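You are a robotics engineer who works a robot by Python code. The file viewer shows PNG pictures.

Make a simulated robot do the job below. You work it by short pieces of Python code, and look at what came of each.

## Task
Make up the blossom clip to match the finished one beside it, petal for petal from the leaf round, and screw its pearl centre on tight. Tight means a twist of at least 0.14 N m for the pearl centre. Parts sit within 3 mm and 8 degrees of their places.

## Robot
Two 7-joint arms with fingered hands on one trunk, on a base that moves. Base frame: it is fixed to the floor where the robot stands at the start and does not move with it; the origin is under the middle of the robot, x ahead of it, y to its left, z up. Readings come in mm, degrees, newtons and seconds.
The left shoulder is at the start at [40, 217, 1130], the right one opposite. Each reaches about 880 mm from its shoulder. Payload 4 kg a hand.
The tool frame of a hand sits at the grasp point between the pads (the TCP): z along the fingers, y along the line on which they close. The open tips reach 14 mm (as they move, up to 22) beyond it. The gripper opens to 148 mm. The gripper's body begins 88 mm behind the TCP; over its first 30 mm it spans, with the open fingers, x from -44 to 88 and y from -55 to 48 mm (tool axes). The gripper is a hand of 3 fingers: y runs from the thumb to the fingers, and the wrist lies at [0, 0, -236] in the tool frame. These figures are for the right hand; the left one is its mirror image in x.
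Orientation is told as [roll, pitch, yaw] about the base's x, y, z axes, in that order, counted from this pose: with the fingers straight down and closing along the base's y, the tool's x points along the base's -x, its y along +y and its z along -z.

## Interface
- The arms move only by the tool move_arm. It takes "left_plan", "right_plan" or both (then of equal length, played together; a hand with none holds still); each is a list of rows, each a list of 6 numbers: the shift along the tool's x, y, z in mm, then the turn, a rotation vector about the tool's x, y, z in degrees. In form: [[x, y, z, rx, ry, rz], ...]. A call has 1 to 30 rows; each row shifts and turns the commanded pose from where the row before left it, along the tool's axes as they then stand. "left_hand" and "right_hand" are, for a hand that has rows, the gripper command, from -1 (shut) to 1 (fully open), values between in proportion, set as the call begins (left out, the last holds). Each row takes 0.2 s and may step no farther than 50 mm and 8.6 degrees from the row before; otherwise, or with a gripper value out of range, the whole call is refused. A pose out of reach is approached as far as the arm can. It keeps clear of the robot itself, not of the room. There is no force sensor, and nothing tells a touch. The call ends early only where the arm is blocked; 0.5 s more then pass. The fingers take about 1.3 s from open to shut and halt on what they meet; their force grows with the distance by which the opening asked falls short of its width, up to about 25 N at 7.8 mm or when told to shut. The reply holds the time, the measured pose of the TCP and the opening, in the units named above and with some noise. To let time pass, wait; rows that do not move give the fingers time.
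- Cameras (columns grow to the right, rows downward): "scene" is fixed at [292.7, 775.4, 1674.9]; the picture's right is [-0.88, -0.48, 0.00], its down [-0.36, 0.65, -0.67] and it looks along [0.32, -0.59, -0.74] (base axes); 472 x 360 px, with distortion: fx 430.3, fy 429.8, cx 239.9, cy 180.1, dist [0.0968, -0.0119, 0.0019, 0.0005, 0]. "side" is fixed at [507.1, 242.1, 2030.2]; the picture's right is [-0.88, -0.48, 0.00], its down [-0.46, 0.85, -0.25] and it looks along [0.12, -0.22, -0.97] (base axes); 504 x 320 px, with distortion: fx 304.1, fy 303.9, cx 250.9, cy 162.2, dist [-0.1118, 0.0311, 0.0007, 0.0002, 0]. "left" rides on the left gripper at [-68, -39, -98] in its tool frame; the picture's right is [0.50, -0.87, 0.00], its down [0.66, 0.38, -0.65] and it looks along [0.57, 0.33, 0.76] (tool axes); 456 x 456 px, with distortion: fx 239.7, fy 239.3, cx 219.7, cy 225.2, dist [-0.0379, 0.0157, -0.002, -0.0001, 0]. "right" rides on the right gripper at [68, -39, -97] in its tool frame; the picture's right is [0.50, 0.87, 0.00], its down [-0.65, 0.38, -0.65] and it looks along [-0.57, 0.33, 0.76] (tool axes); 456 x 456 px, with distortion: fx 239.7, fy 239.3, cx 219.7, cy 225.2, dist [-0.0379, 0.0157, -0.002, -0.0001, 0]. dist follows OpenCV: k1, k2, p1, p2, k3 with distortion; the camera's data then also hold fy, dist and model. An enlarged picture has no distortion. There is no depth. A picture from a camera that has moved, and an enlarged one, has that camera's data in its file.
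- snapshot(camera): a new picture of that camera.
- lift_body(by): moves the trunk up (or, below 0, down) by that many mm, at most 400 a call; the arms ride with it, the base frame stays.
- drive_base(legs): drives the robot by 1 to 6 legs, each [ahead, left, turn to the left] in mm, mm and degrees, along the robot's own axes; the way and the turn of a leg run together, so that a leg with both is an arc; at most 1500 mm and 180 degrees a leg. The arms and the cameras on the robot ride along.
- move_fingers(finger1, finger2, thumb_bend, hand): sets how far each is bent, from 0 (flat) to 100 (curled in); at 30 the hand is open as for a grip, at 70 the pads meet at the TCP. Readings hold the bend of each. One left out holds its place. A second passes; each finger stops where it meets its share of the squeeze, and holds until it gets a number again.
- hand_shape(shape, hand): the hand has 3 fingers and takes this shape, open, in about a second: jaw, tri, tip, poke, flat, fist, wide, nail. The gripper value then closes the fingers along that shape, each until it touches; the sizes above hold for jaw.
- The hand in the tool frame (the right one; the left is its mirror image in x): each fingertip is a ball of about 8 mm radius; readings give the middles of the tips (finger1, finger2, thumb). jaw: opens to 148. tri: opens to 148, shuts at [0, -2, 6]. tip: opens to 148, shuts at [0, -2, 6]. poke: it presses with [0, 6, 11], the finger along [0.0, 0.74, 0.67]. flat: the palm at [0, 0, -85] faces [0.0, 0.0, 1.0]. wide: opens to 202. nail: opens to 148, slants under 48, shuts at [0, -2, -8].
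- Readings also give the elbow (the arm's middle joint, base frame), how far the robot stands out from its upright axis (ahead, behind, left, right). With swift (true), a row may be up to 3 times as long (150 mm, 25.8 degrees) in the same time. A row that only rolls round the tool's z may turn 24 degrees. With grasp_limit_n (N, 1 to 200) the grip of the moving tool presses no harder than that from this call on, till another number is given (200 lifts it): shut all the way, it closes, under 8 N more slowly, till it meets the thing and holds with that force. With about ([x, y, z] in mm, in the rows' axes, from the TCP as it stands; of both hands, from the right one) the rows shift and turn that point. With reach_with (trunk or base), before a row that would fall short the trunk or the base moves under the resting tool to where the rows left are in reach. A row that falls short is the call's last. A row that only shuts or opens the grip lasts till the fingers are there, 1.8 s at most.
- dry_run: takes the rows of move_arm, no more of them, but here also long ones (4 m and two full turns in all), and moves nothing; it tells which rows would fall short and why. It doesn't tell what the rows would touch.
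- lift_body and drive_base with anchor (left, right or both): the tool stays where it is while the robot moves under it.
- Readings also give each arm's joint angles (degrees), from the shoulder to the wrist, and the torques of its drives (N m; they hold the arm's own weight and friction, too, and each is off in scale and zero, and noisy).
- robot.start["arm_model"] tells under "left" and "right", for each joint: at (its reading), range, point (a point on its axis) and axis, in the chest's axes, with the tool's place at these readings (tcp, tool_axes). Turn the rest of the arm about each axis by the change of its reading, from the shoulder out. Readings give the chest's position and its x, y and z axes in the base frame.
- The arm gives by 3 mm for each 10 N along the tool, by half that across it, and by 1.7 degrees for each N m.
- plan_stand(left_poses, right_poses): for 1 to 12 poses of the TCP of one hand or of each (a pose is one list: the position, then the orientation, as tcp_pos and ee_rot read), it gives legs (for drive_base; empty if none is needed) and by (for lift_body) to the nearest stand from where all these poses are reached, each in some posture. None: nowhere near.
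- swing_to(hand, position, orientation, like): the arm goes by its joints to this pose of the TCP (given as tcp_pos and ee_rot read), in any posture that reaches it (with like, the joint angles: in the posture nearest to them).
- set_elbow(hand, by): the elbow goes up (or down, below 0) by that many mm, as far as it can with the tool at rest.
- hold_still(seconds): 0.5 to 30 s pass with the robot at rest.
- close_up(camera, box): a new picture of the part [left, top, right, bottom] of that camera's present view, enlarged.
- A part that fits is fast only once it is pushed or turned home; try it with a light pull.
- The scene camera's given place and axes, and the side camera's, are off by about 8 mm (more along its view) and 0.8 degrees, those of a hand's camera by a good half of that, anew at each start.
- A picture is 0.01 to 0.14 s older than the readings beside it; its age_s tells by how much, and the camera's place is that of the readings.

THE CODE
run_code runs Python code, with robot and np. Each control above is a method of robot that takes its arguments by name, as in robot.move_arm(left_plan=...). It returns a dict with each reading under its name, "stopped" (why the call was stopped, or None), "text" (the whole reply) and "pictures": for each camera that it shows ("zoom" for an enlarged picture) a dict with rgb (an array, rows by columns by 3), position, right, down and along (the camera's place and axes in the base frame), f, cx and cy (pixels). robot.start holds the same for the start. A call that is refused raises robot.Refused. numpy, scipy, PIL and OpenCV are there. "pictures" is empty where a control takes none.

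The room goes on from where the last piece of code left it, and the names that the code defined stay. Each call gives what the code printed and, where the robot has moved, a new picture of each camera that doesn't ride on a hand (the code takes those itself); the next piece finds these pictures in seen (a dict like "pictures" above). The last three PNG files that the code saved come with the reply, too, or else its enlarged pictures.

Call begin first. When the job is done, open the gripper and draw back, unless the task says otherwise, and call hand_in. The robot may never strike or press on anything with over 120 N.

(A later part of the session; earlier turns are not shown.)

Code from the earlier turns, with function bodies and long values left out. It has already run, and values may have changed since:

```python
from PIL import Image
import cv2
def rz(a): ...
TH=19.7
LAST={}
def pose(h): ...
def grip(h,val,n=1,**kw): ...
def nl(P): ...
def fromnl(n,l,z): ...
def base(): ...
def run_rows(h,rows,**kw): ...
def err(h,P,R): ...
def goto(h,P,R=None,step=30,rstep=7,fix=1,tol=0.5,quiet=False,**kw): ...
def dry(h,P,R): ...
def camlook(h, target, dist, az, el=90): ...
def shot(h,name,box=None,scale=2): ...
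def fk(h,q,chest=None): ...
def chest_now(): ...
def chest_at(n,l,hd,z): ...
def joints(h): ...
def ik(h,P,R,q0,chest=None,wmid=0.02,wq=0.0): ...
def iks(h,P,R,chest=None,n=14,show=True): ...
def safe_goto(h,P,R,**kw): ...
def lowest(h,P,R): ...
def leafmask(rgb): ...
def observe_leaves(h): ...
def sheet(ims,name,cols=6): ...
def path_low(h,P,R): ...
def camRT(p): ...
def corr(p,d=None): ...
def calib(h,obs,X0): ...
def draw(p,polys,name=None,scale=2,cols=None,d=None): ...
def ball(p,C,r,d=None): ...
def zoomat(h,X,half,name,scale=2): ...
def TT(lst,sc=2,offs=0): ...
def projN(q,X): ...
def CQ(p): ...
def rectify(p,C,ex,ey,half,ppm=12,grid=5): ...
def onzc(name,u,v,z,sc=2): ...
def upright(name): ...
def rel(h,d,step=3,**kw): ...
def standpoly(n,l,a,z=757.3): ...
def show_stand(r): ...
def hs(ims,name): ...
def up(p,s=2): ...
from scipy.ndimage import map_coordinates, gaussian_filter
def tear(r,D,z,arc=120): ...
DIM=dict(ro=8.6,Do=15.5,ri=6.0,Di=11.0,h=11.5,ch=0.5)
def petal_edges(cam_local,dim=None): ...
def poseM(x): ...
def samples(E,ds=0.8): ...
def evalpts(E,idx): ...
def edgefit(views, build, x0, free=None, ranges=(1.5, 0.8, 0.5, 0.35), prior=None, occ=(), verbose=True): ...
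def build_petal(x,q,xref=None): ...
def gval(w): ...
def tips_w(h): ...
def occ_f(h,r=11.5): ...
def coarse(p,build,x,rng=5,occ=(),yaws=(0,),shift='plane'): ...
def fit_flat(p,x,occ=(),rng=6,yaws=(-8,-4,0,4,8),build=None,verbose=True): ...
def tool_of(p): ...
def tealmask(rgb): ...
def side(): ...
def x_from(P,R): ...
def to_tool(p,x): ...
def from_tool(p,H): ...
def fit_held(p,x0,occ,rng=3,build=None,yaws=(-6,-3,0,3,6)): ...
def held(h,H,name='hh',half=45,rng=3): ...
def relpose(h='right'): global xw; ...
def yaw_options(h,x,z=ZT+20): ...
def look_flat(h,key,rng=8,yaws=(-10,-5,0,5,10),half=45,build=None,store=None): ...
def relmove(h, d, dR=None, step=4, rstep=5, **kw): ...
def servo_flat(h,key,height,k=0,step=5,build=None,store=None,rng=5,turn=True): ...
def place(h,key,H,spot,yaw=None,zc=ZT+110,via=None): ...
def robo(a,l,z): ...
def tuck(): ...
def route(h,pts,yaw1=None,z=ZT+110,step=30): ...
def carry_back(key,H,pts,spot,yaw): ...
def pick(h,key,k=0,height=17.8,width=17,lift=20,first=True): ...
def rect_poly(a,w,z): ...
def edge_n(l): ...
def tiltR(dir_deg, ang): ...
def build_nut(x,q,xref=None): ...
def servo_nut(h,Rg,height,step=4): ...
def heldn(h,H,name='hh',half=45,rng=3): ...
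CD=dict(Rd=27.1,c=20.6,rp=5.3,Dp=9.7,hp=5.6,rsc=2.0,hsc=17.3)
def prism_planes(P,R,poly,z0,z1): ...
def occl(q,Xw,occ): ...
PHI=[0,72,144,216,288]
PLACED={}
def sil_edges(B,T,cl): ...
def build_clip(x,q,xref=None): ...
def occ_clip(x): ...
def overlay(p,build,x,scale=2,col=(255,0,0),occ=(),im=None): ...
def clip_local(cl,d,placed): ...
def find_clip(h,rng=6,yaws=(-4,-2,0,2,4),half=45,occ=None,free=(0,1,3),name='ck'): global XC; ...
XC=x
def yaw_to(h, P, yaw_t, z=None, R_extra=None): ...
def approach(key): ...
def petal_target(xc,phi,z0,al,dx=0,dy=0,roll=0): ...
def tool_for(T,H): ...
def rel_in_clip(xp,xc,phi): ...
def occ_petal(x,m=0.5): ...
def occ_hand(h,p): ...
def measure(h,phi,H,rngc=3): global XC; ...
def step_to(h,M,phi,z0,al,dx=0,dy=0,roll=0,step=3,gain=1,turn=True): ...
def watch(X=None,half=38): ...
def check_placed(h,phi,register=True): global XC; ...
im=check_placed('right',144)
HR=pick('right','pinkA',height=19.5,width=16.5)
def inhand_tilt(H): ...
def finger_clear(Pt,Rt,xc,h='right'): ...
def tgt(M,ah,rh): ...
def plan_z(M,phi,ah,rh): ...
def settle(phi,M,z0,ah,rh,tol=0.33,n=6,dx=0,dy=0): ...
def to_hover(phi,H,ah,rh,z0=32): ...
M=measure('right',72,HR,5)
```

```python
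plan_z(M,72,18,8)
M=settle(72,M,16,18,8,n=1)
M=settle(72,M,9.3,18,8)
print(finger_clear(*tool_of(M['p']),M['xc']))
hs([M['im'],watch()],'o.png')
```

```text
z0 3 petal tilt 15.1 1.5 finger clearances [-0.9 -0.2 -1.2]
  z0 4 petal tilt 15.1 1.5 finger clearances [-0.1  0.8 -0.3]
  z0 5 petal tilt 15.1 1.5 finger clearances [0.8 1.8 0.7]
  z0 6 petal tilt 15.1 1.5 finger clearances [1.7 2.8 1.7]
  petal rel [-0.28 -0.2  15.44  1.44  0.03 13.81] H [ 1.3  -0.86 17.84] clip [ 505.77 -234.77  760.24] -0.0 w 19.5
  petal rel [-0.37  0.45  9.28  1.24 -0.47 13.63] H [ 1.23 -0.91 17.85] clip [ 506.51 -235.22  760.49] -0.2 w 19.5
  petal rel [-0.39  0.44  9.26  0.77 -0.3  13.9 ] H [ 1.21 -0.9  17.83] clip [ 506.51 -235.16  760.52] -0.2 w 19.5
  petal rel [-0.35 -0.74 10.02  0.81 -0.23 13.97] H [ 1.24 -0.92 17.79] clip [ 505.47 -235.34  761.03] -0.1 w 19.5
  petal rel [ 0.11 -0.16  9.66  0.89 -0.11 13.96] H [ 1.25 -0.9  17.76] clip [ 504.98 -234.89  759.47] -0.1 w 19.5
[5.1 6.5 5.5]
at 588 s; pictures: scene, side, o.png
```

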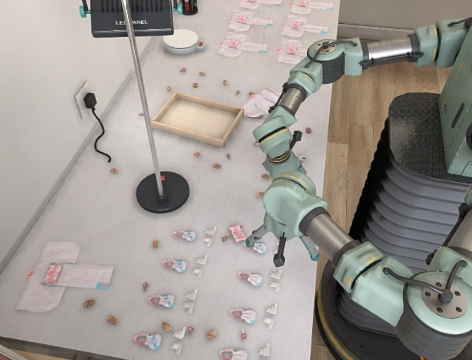

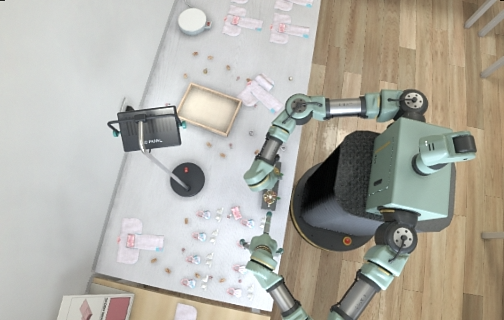

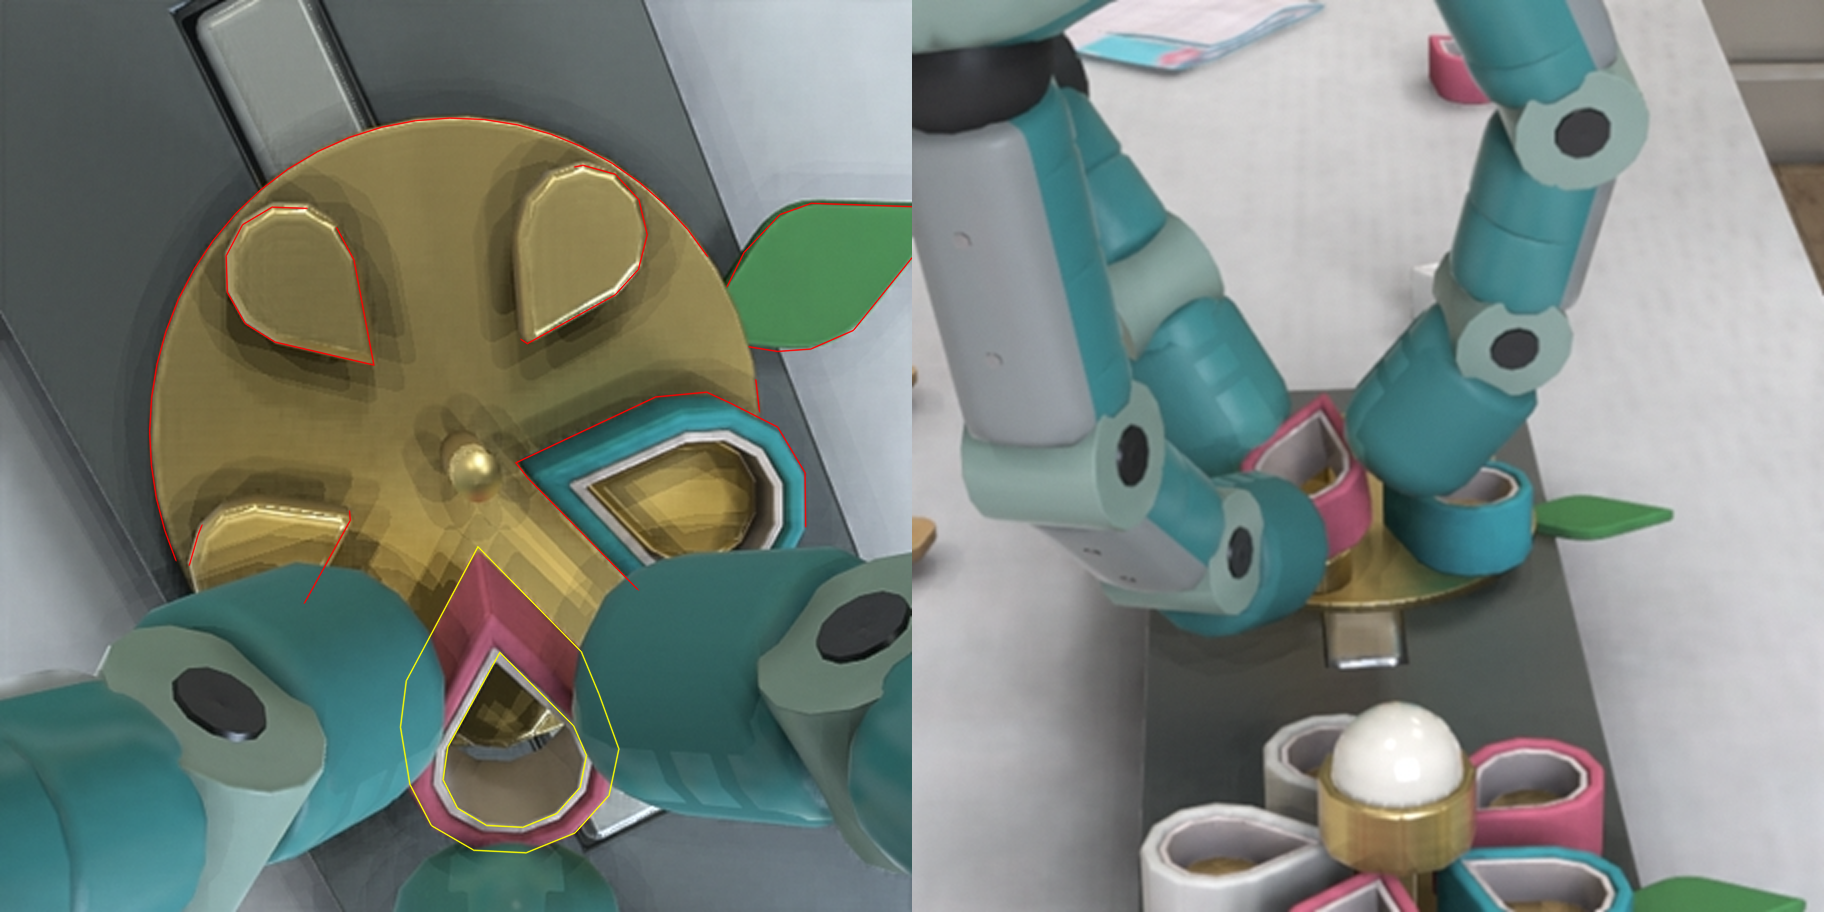

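```python
def descend(phi,M,z0):
    step_to('right',M,phi,z0,0,step=1.2,turn=False); M=measure('right',phi,M['H'])
    print('  clear',finger_clear(*tool_of(M['p']),M['xc']),LAST['right_fingertips']); return M
M=descend(72,M,4.6)
hs([M['im'],watch()],'o.png')
```

```text
petal rel [ 0.19 -0.1   4.21  0.92 -0.17 15.92] H [ 1.5  -1.15 18.16] clip [ 504.99 -236.05  759.74] -0.3 w 18.7
  clear [0.2 0.1 0.6] [[14.1, 6.6, 4.8], [-12.5, 6.5, 5.2], [0.0, -15.6, 5.0]]
at 589 s; pictures: scene, side, o.png
```

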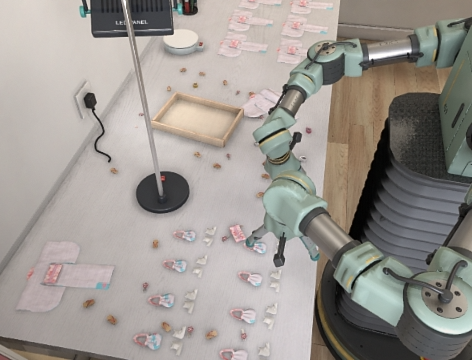

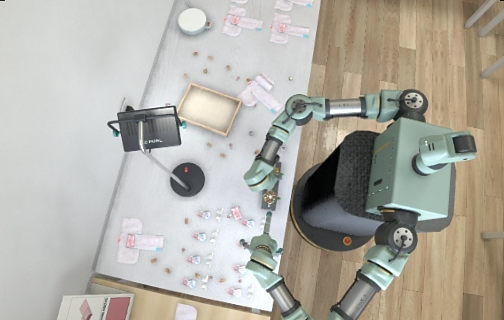

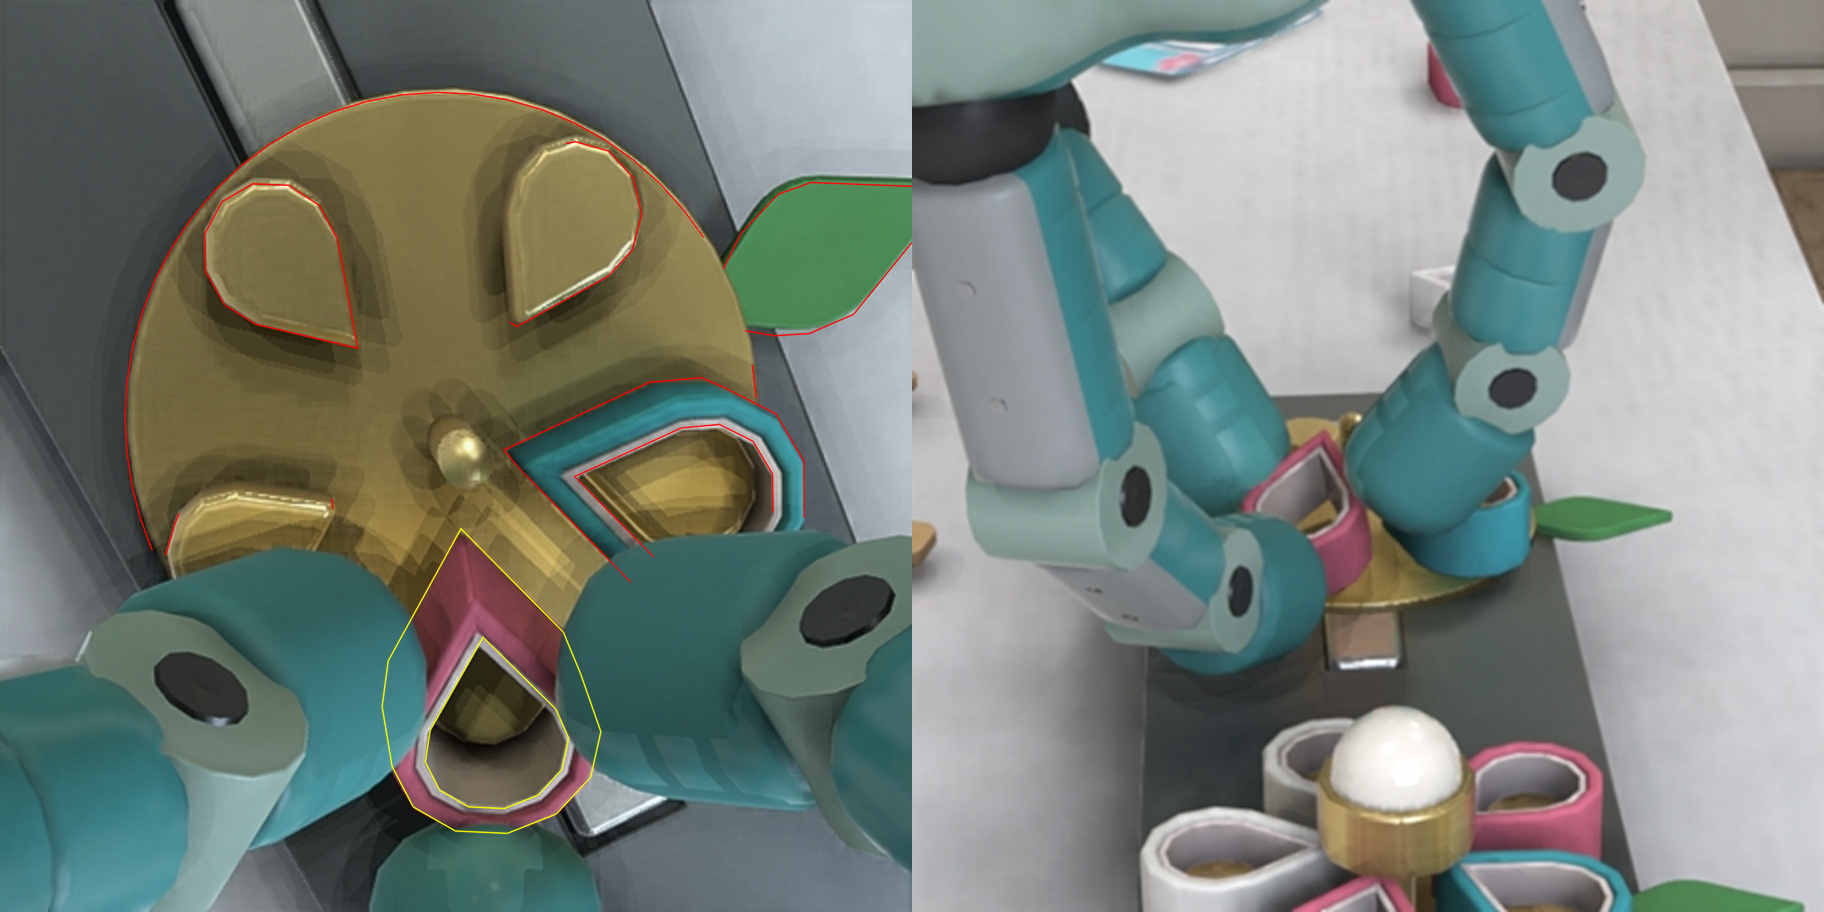

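```python
def release(phi,w=24):
    grip('right',gval(w)); rel('right',[0,0,6],2); rel('right',[0,0,20],5)
    im=check_placed('right',phi); hs([im,watch()],'o.png')
release(72)
```

```text
flat rel [-0.3  -0.1   0.   -0.21  0.    0.  ] free rel [ 0.2   0.03 -1.49 -0.28  0.12 -0.89] clip [ 504.89 -236.76  760.55] 0.4
at 593 s; pictures: scene, side, o.png
```

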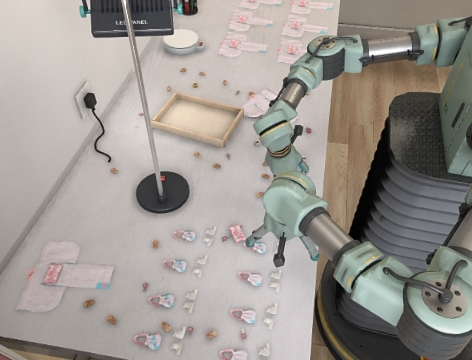

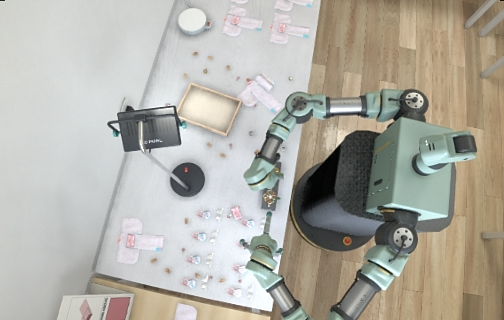

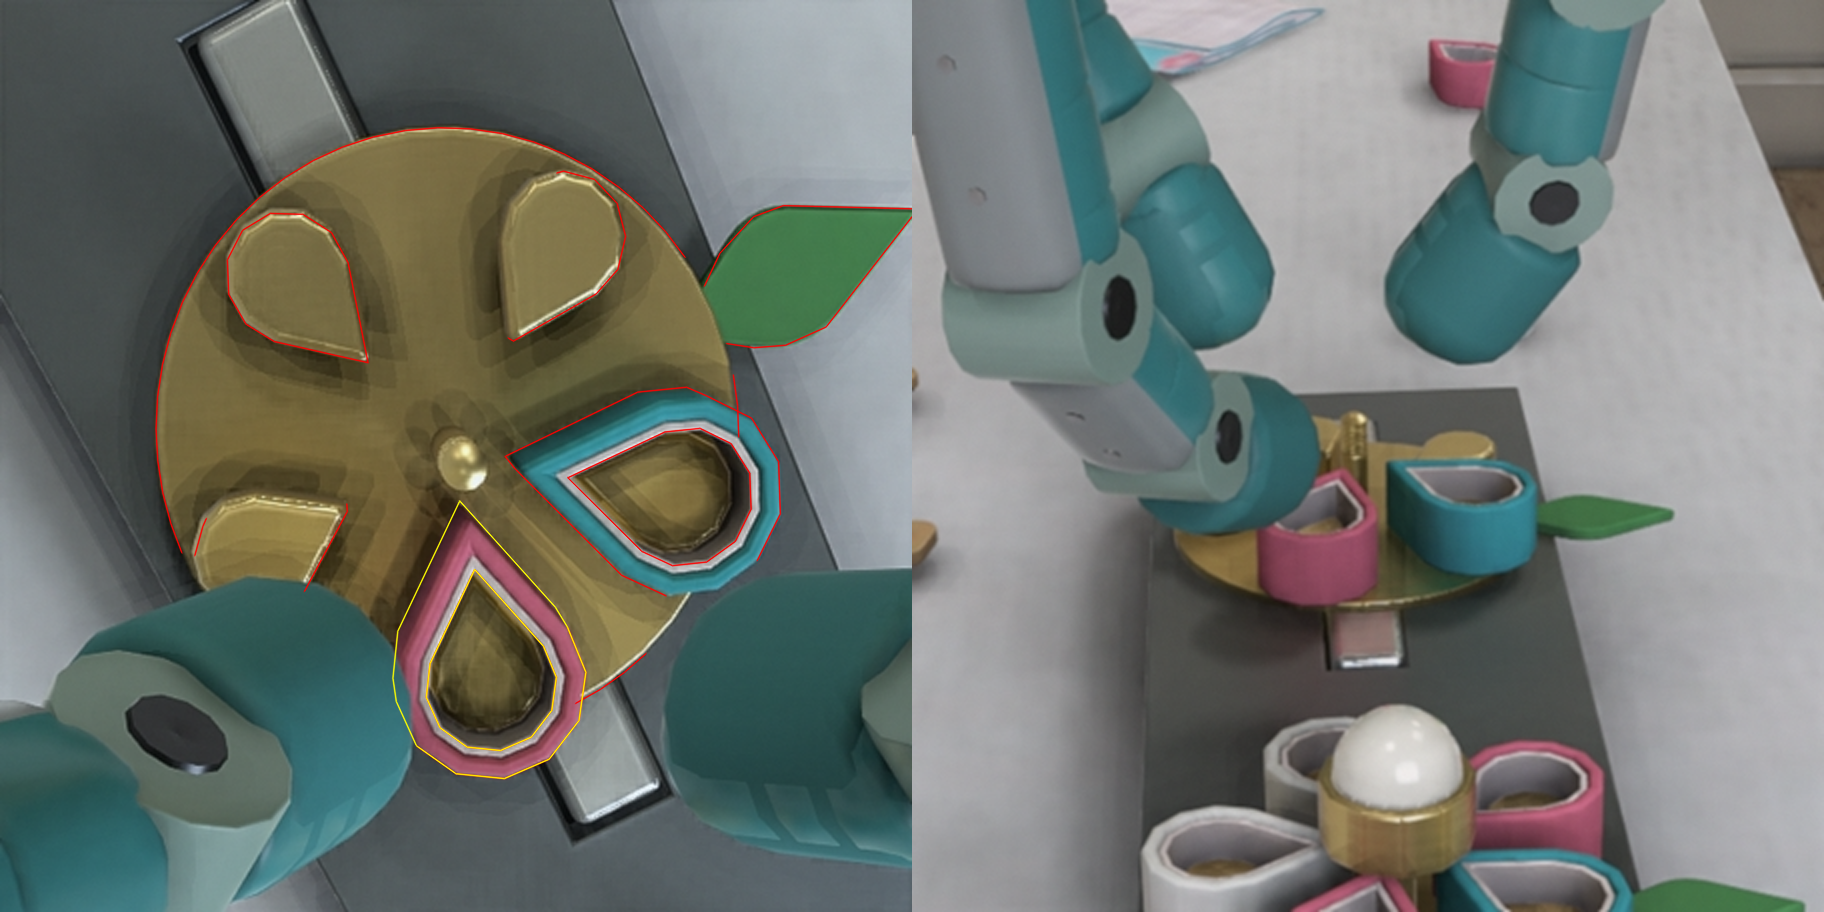

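```python
USEPET=[False]
_cl1=clip_local
def clip_local(cl,d,placed):
    E=_cl1(cl,d,placed)
    return E if USEPET[0] else [e for e in E if not e[2].startswith('pet')]
def refresh(h,extra=()):
    global XC
    keep=USEPET[0]; USEPET[0]=False
    pc=zoomat(h,XC[:3]+[0,0,4],64,'mc',0); oc0=occ_hand(h,pc)+list(extra)
    xc=coarse(pc,build_clip,XC,3,oc0+occ_clip(XC),(0,),shift='ray'); xc=edgefit([pc],build_clip,xc,free=[0,1,2,3],occ=oc0+occ_clip(xc),ranges=(.8,.5,.35,.3),verbose=False)
    Pc,Rc=poseM(xc); print('  clip',nl(xc[:3]),(xc[3]-TH).round(1))
    for phi in list(PLACED):
        Pp,Rp=PLACED[phi]; x0=x_from(Pc+Rc@Pp,Rc@Rp); oc=oc0+[o for o in occ_clip(xc) if not isinstance(o[0],str)]
        pp=zoomat(h,x0[:3]+[0,0,5],40,'mp',0)
        xp=coarse(pp,build_petal,x0,1.0,oc,(-3,-1.5,0,1.5,3)); xp=edgefit([pp],build_petal,xp,free=[0,1,3],occ=oc,ranges=(.5,.3),verbose=False); xz=edgefit([pp],build_petal,xp,occ=oc,ranges=(.4,.3),verbose=False)
        print('   ',phi,rel_in_clip(xp,xc,phi)[[0,1,3]],'free',rel_in_clip(xz,xc,phi)); P,R=poseM(xp); PLACED[phi]=(Rc.T@(P-Pc),Rc.T@R)
    USEPET[0]=keep; XC=np.r_[xc[:2],759.2,xc[3:]]
refresh('right')
rel('right',[0,0,45],15); grip('right',gval(33))
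approach('whiteB')
HR=pick('right','whiteB',height=19.5,width=16.5)
```

```text
clip [ 504.99 -236.77  760.47] 0.4
    144 [ 0.13  0.34 -0.19] free [ 0.34  0.24 -1.47  0.17 -0.1   0.53]
    72 [-0.29  0.   -0.11] free [ 0.19  0.13 -1.53 -0.09  0.13 -0.74]
right at nl [ 631.21 -404.13  797.7 ] err [-2.5  0.2 -1.7] 0.43
fit [ 727.05 -167.24  738.     83.17    0.      0.  ] n [(142, 142)] med 0.037
[  78.8   25.5  -87.6   79.2 -131.5  103.    74.3]
fit [ 727.04 -167.23  738.     83.15    0.      0.  ] n [(142, 142)] med 0.031
  servo d [ -1.93   0.36 -23.8 ] zfit 737.6 turn [-0.24 -0.25  0.02]
fit [ 727.58 -167.28  738.     83.29    0.      0.  ] n [(142, 142)] med 0.028
  servo d [  0.45  -1.24 -11.94] zfit 738.5 turn [ 0.2   0.02 -0.03]
fit [ 727.92 -167.58  738.     83.43    0.      0.  ] n [(141, 142)] med 0.039
  servo d [ 0.39  0.24 -3.91] zfit 738.9 turn [0.25 0.05 0.07]
fit [ 727.65 -167.69  738.     83.79    0.      0.  ] n [(140, 142)] med 0.037
  before closing [ 0.45 -1.54 19.97]
  width 17.6 [[13.5, 7.8, 5.0], [-12.7, 7.9, 5.0], [0.1, -14.4, 4.2]]
fit [ 726.52 -169.69  740.48   86.75   -1.55   -2.74] n [(93, 142)] med 0.016
  in tool [ 1.51  0.88 17.2 ] yaw 146.4 up [ 0.05 -0.   -1.  ]
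fit [ 726.7  -169.84  759.19   86.63   -0.73   -2.13] n [(91, 142)] med 0.028
  in tool [ 1.67  0.85 16.98] yaw 146.5 up [ 0.03 -0.01 -1.  ]
  width 18.5
at 604 s; pictures: scene, side, o.png
```

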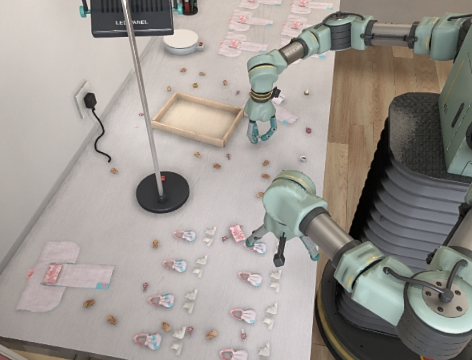

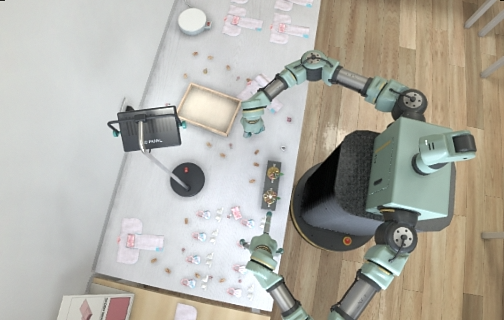

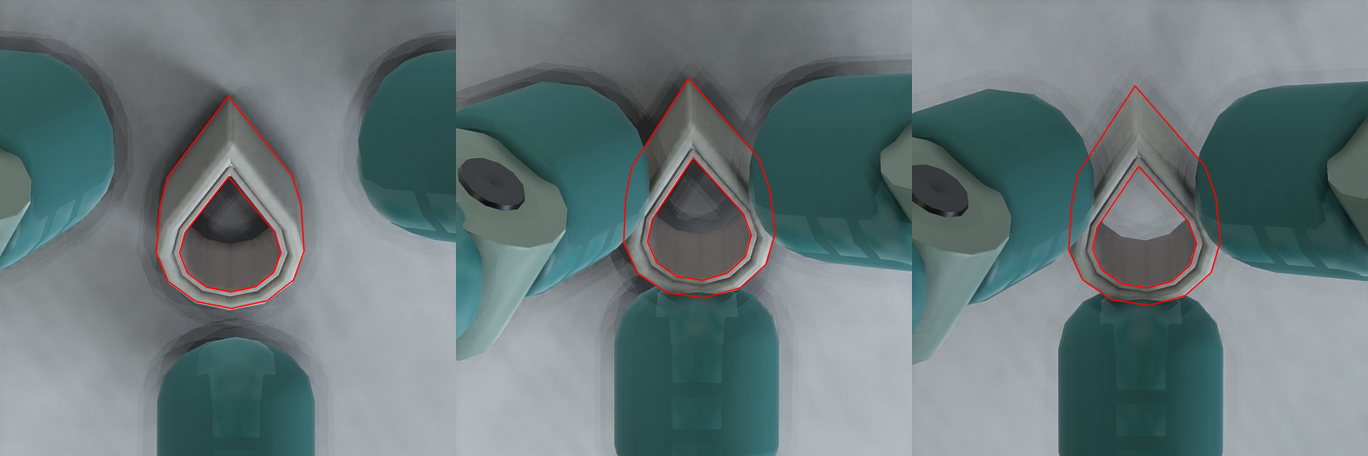

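```python
BZ=[0.0]
def fit_clip(pc,oc0,rng=3):
    xc=coarse(pc,build_clip,XC,rng,oc0+occ_clip(XC),(0,),shift='ray'); xc=edgefit([pc],build_clip,xc,free=[0,1,2,3],occ=oc0+occ_clip(xc),ranges=(.8,.5,.35,.3),verbose=False)
    o=CQ(pc)['position']; v=xc[:3]-o; xc[:3]+=v*BZ[0]/v[2]; return xc
def refresh(h,extra=(),rng=3):
    global XC
    pc=zoomat(h,XC[:3]+[0,0,4],64,'mc',0); oc0=occ_hand(h,pc)+list(extra); BZ[0]=0; xc=fit_clip(pc,oc0,rng); fits={}
    Pc,Rc=poseM(xc); oc=oc0+[o for o in occ_clip(xc) if not isinstance(o[0],str)]; dz=[]
    for phi in list(PLACED):
        Pp,Rp=PLACED[phi]; x0=x_from(Pc+Rc@Pp,Rc@Rp); pp=zoomat(h,x0[:3]+[0,0,5],40,'mp',0)
        A,_=evalpts(build_petal(x0,CQ(pp)),samples(build_petal(x0,CQ(pp)))); vis=occl(CQ(pp),A,oc).mean()
        if vis<0.55: continue
        xp=coarse(pp,build_petal,x0,1.0,oc,(-3,-1.5,0,1.5,3)); xp=edgefit([pp],build_petal,xp,free=[0,1,3],occ=oc,ranges=(.5,.3),verbose=False); xz=edgefit([pp],build_petal,xp,free=[0,1,2,3],occ=oc,ranges=(.4,.3),verbose=False)
        fits[phi]=(pp,xp); 
        if vis>0.75: dz.append(xz[2]-xc[2])
    BZ[0]=float(np.median(dz)) if dz else 0; o=CQ(pc)['position']; v=xc[:3]-o; xc[:3]+=v*BZ[0]/v[2]; Pc,Rc=poseM(xc)
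    for phi,(pp,xp) in fits.items():
        v=xp[:3]-o; xp[:3]+=v*(xc[2]-xp[2])/v[2]; xp=edgefit([pp],build_petal,xp,free=[0,1,3],occ=oc,ranges=(.3,),verbose=False)
        P,R=poseM(xp); PLACED[phi]=(Rc.T@(P-Pc),Rc.T@R); print('   ',phi,rel_in_clip(xp,xc,phi)[[0,1,3]])
    print('  clip',nl(xc[:3]),(xc[3]-TH).round(1),'dz',np.round(dz,2)); XC=np.r_[xc[:2],759.2,xc[3:]]
def measure(h,phi,H,rngc=3):
    global XC
    P,R=pose(h); pp=zoomat(h,P+R@np.array([0,0,12.]),42,'mp',0)
    x0=from_tool(pp,H); oc=occ_f(h,10.5); xp=coarse(pp,build_petal,x0,1.5,oc,(-3,0,3),shift='ray')
    xp=edgefit([pp],build_petal,xp,occ=oc,ranges=(0.5,0.35,0.25,0.25),verbose=False); H=to_tool(pp,xp)
    pc=zoomat(h,XC[:3]+[0,0,4],64,'mc',0); oc0=occ_hand(h,pc)+occ_petal(xp); xc=fit_clip(pc,oc0,rngc); oc=oc0+occ_clip(xc)
    r=rel_in_clip(xp,xc,phi); print('  petal rel',r,'H',H[0],'clip',nl(xc[:3]),(xc[3]-TH).round(1),'w',LAST[h+'_gripper_width'])
    XC=np.r_[xc[:2],759.3*.5+xc[2]*.5,xc[3:]]
    im=overlay(pc,build_clip,xc,2,occ=oc); im=overlay(pc,build_petal,xp,2,col=(255,255,0),im=im)
    return dict(H=H,xp=xp,xc=xc,rel=r,p=pp,im=im)
r_,p_=inhand_tilt(HR); P1,R1=tool_for(petal_target(XC,0,32,18+p_,0,0,8+r_),HR)
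p,R=pose('right'); rel('right',[0,0,840-p[2]],15)
if safe_goto('right',np.r_[P1[:2],840],R1,step=20,rstep=6,fix=0,quiet=True):
    safe_goto('right',P1,R1,step=8,fix=0,quiet=True); print(joints('right'))
    M=measure('right',0,HR,5); refresh('right',occ_petal(M['xp'])); M=measure('right',0,M['H']); plan_z(M,0,18,8)
    hs([M['im'],watch()],'o.png')
```

```text
right at nl [ 533.59 -239.81  807.  ] err [-1.5  -1.35 -0.31] 0.37
[  69.     9.5  -73.    78.6 -136.1  123.   144.6]
  petal rel [ 0.81 -1.46 31.98  1.83  9.21 11.22] H [ 1.65  0.98 17.2 ] clip [ 505.38 -234.14  761.35] 0.4 w 17.6
    144 [0.44 0.15 0.18]
    72 [0.02 0.11 0.16]
  clip [ 505.58 -234.02  759.79] 0.4 dz [-1.95 -1.05]
  petal rel [ 0.61 -1.57 33.51  1.84  9.22 11.24] H [ 1.64  0.99 17.22] clip [ 505.59 -234.02  759.8 ] 0.4 w 17.6
  z0 3 petal tilt 11.7 8.2 finger clearances [-2.1 -1.9 -0.9]
  z0 4 petal tilt 11.7 8.2 finger clearances [-1.2 -0.9  0.1]
  z0 5 petal tilt 11.7 8.2 finger clearances [-0.3  0.1  1.1]
  z0 6 petal tilt 11.7 8.2 finger clearances [0.6 1.1 2.1]
at 610 s; pictures: scene, side, o.png
```

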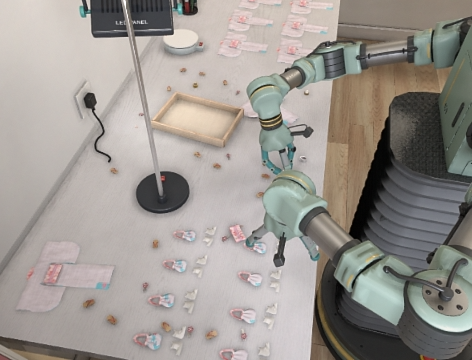

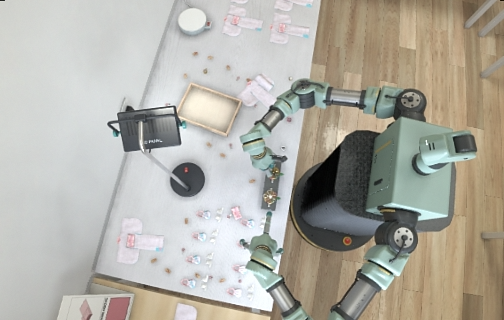

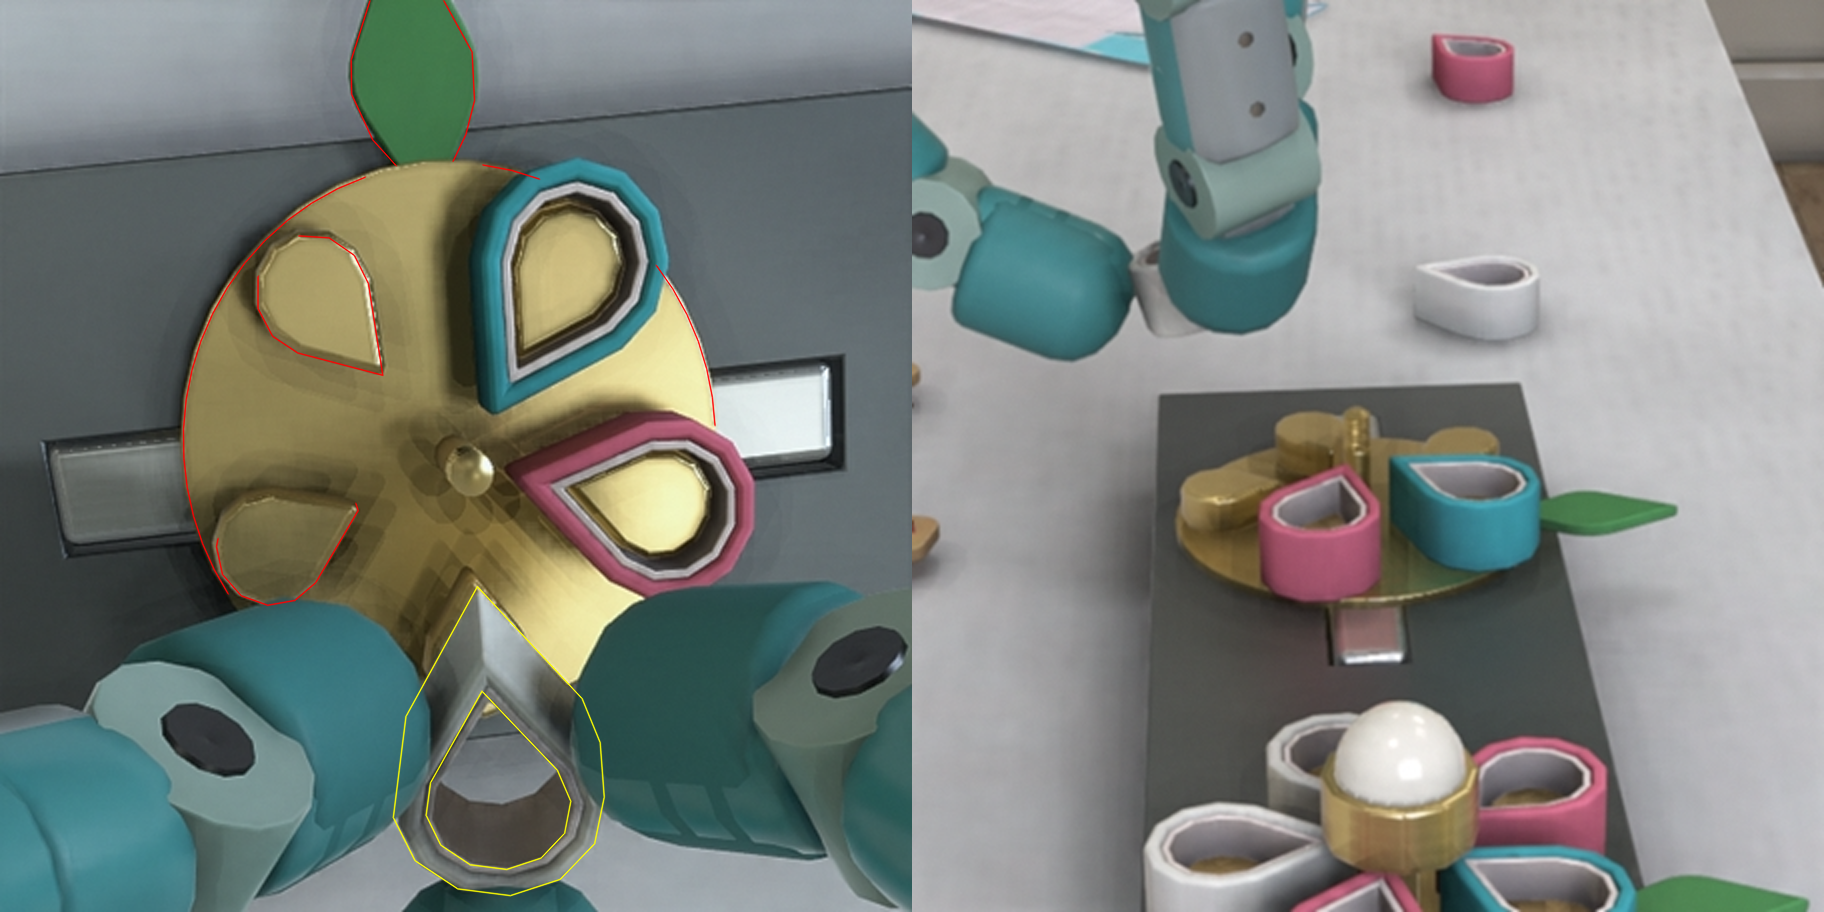

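```python
plan_z(M,0,22,10)
M=settle(0,M,17,22,10,n=1)
M=settle(0,M,9.8,22,10)
print(finger_clear(*tool_of(M['p']),M['xc']))
hs([M['im'],watch()],'o.png')
```

```text
z0 3 petal tilt 15.7 10.2 finger clearances [-0.9 -3.6 -0.8]
  z0 4 petal tilt 15.7 10.2 finger clearances [-0.1 -2.6  0.1]
  z0 5 petal tilt 15.7 10.2 finger clearances [ 0.8 -1.6  1.1]
  z0 6 petal tilt 15.7 10.2 finger clearances [ 1.7 -0.6  2. ]
  petal rel [-0.62 -0.18 15.94 -1.62  9.46 14.59] H [ 1.6   0.96 17.02] clip [ 505.27 -234.56  759.7 ] 0.3 w 18.0
  petal rel [-0.7   0.48  9.87 -1.39  9.75 14.84] H [ 1.63  1.01 17.1 ] clip [ 506.04 -234.16  758.29] 0.3 w 17.8
  petal rel [-0.52  0.29  9.86 -0.96  9.87 15.32] H [ 1.65  1.08 17.21] clip [ 505.98 -234.07  758.3 ] 0.3 w 17.8
  petal rel [ 1.01 -0.81 10.49 -0.77  9.82 15.39] H [ 1.69  1.06 17.16] clip [ 505.17 -235.26  758.18] 0.2 w 17.8
  petal rel [ 0.2  -0.37  9.46 -0.97  9.7  15.38] H [ 1.67  1.04 17.17] clip [ 505.65 -234.49  759.26] 0.4 w 17.8
  petal rel [ 0.12 -0.24  9.39 -0.82  9.8  15.35] H [ 1.66  1.08 17.22] clip [ 505.69 -234.45  759.27] 0.4 w 17.8
[4.8 2.7 5.5]
at 615 s; pictures: scene, side, o.png
```

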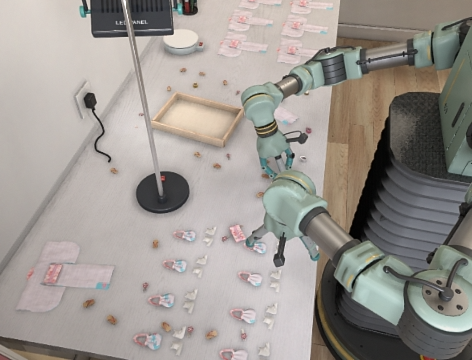

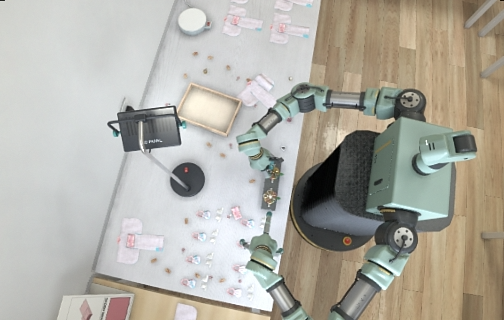

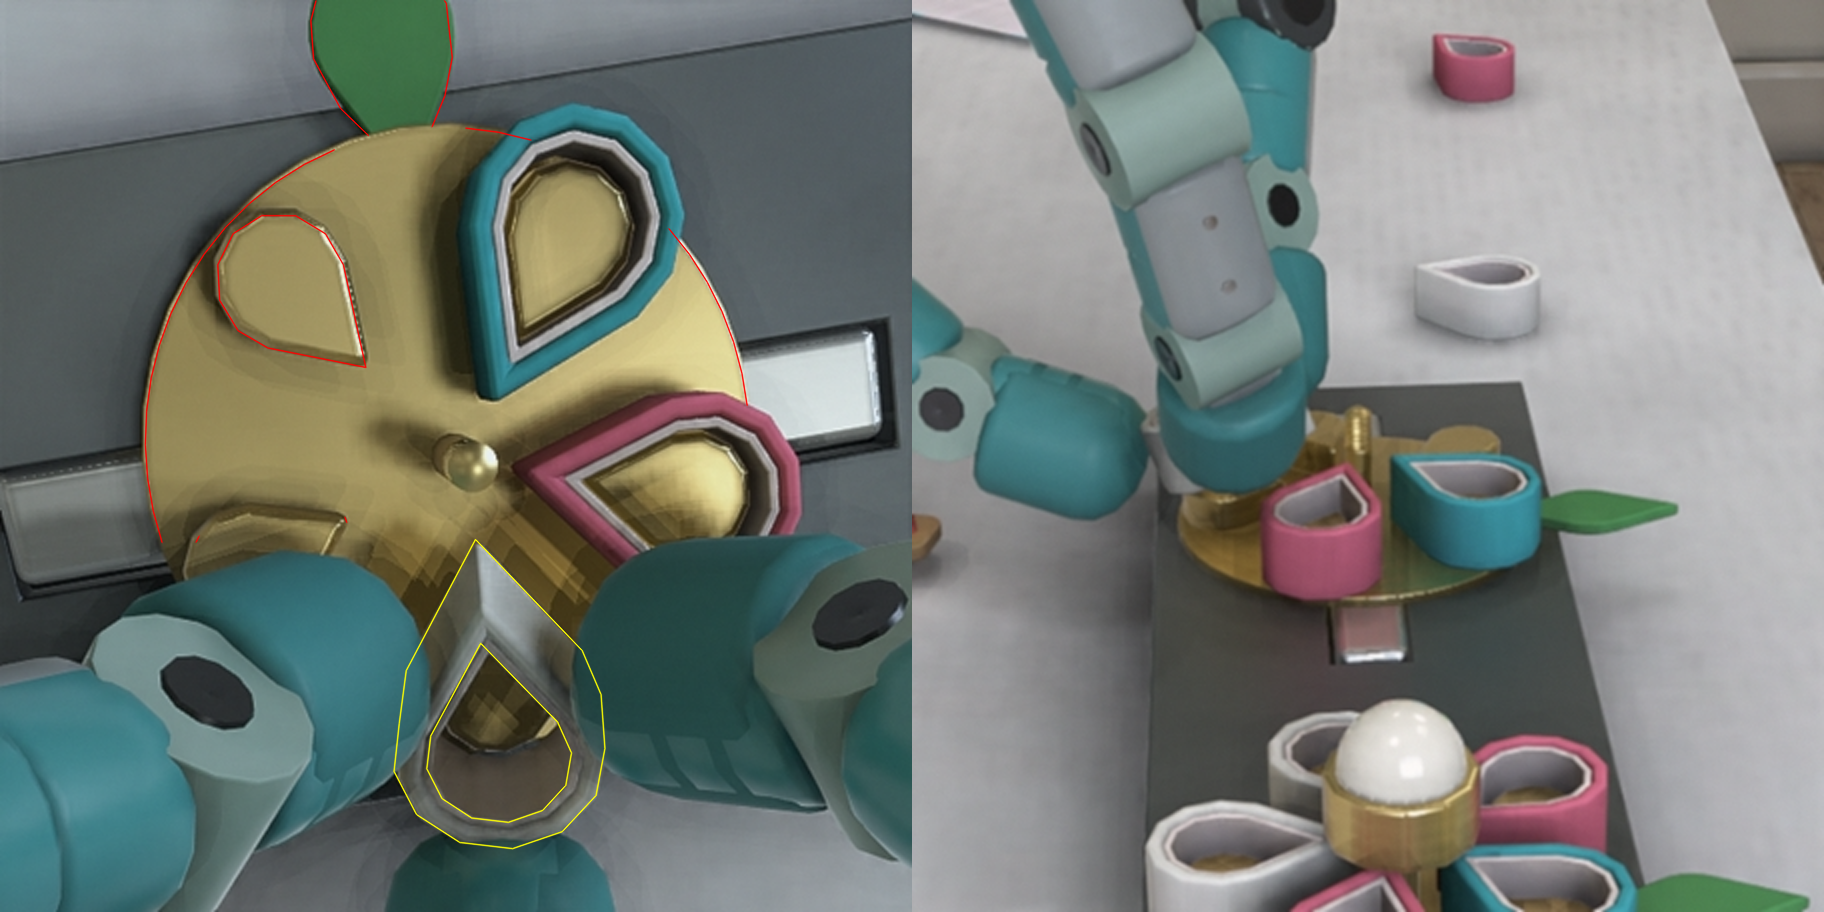

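```python
_pe0=petal_edges
def petal_edges(cam_local,dim=None):
    E=_pe0(cam_local,dim)
    if not INNERB[0]: return E
    d=DIM if dim is None else dim
    B=tear(d['ri']-0.05,d['Di']-0.1,0.3); T=tear(d['ri'],d['Di'],d['h']); n=len(B)
    def seen_(X):
        Y=X+(cam_local-X)*(d['h']-X[2])/(cam_local[2]-X[2])
        return all(np.cross((T[(i+1)%n]-T[i])[:2],(Y-T[i])[:2])/np.linalg.norm(T[(i+1)%n]-T[i])>0.3 for i in range(n))
    for i in range(n-2):
        a,b=B[i],B[i+1]
        if seen_(a) and seen_(b): E.append((a,b,'ib'))
    return E
INNERB=[True]
import warnings; warnings.filterwarnings('ignore')
def inner_view(M,phi):
    p=M['p']; Pc,Rc=poseM(M['xc']); peg=Pc+((tear(CD['rp'],CD['Dp'],CD['hp']-.2)+[CD['c'],0,0])@rz(phi).T)@Rc.T
    im=overlay(p,build_petal,M['xp'],3,col=(255,255,0)); uv=(projN(CQ(p),np.vstack([peg,peg[:1]]))+.5)*3-.5
    cv2.polylines(im,[np.round(uv*16).astype(np.int32)],False,(255,0,0),1,cv2.LINE_AA,4)
    raw=up(p,3); raw=np.clip((raw/255.)**0.7*255,0,255).astype(np.uint8)
    return np.hstack([raw[200:1100,330:1080],im[200:1100,330:1080]])
M=measure('right',0,M['H']); Image.fromarray(inner_view(M,0)).save('o.png')
```

```text
petal rel [ 0.06 -0.22  9.29 -0.79  9.94 15.66] H [ 1.69  1.08 17.26] clip [ 505.71 -234.46  759.35] 0.4 w 17.8
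at 615 s; pictures: o.png
```

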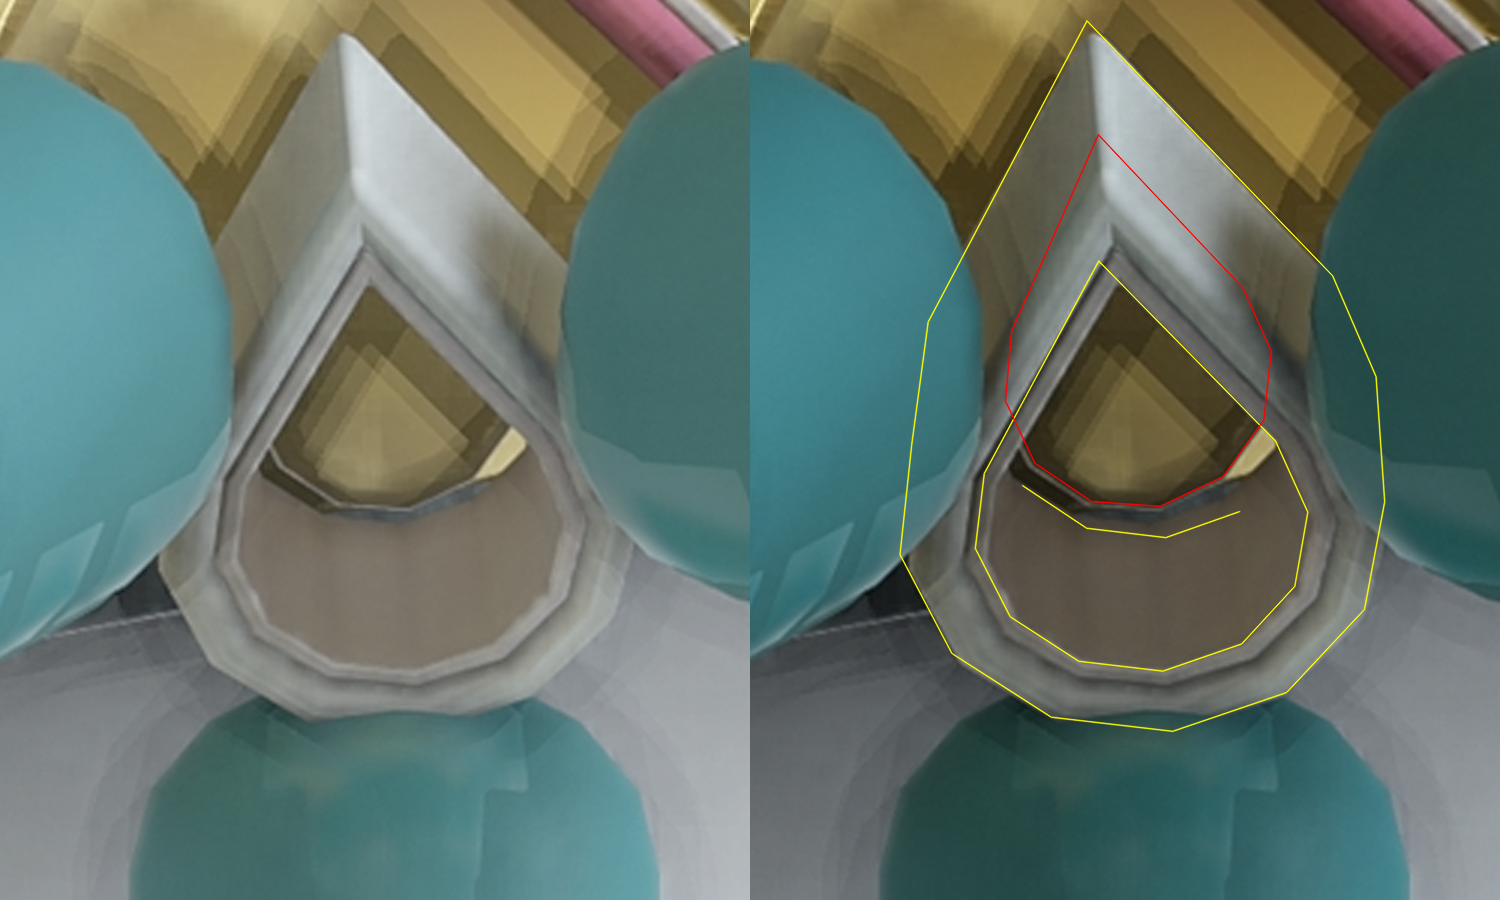

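```python
def edge_score(p,build,x,occ):
    q=CQ(p); im=gaussian_filter(np.asarray(p['rgb']).astype(float),(0.9,0.9,0)); gy,gx=np.gradient(im,axis=(0,1))
    E=build(x,q); idx=samples(E); A,D=evalpts(E,idx); ok=occl(q,A,occ); uv=projN(q,A); t=projN(q,A+0.1*D)-uv; t/=np.linalg.norm(t,axis=1)[:,None]; nr=np.c_[-t[:,1],t[:,0]]
    S_=lambda g: np.stack([map_coordinates(g[...,c_],[uv[:,1],uv[:,0]],order=1,mode='nearest') for c_ in range(3)],-1)
    Gx,Gy=S_(gx),S_(gy); gn=np.linalg.norm(Gx*nr[:,:1]+Gy*nr[:,1:],axis=1); gt=np.linalg.norm(Gx*t[:,:1]+Gy*t[:,1:],axis=1)
    return np.sqrt(np.clip(gn-gt,0,20))[ok].mean()
def best_held(pp,x0,oc,wide=True):
    c_=[]
    for dr,dp in ([(r,p_) for r in(-4,0,4) for p_ in(-6,-3,0,3,6)] if wide else [(0,0),(0,-2.5),(0,2.5),(-2.5,0),(2.5,0)]):
        x=x0.copy(); x[4]+=dr; x[5]+=dp
        x=coarse(pp,build_petal,x,1.5,oc,(-3,0,3),shift='ray'); x=edgefit([pp],build_petal,x,occ=oc,ranges=(0.5,0.3,0.22),verbose=False)
        c_.append((edge_score(pp,build_petal,x,oc),x))
    c_.sort(key=lambda a:-a[0]); return c_[0][1],[round(a[0],2) for a in c_]
def measure(h,phi,H,rngc=3,wide=False):
    global XC
    P,R=pose(h); pp=zoomat(h,P+R@np.array([0,0,12.]),42,'mp',0)
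    xp,sc_=best_held(pp,from_tool(pp,H),occ_f(h,10.5),wide); H=to_tool(pp,xp)
    pc=zoomat(h,XC[:3]+[0,0,4],64,'mc',0); oc0=occ_hand(h,pc)+occ_petal(xp); xc=fit_clip(pc,oc0,rngc); oc=oc0+occ_clip(xc)
    r=rel_in_clip(xp,xc,phi); print('  petal rel',r,'H',H[0],'clip',nl(xc[:3]),(xc[3]-TH).round(1),'w',LAST[h+'_gripper_width'],'score',sc_[0])
    XC=np.r_[xc[:2],759.3*.5+xc[2]*.5,xc[3:]]
    im=overlay(pc,build_clip,xc,2,occ=oc); im=overlay(pc,build_petal,xp,2,col=(255,255,0),im=im)
    return dict(H=H,xp=xp,xc=xc,rel=r,p=pp,im=im)
M=measure('right',0,M['H'],wide=True); Image.fromarray(inner_view(M,0)).save('o.png'); plan_z(M,0,22,10)
```

```text
petal rel [-0.33 -0.55  9.12 -1.73  5.76 20.61] H [ 1.72  0.6  17.45] clip [ 505.71 -234.46  759.39] 0.4 w 17.8 score 3.69
  z0 3 petal tilt 20.3 6.6 finger clearances [-0.7 -3.5 -0.6]
  z0 4 petal tilt 20.3 6.6 finger clearances [ 0.2 -2.5  0.3]
  z0 5 petal tilt 20.3 6.6 finger clearances [ 1.  -1.5  1.3]
  z0 6 petal tilt 20.3 6.6 finger clearances [ 1.9 -0.5  2.2]
at 615 s; pictures: o.png
```

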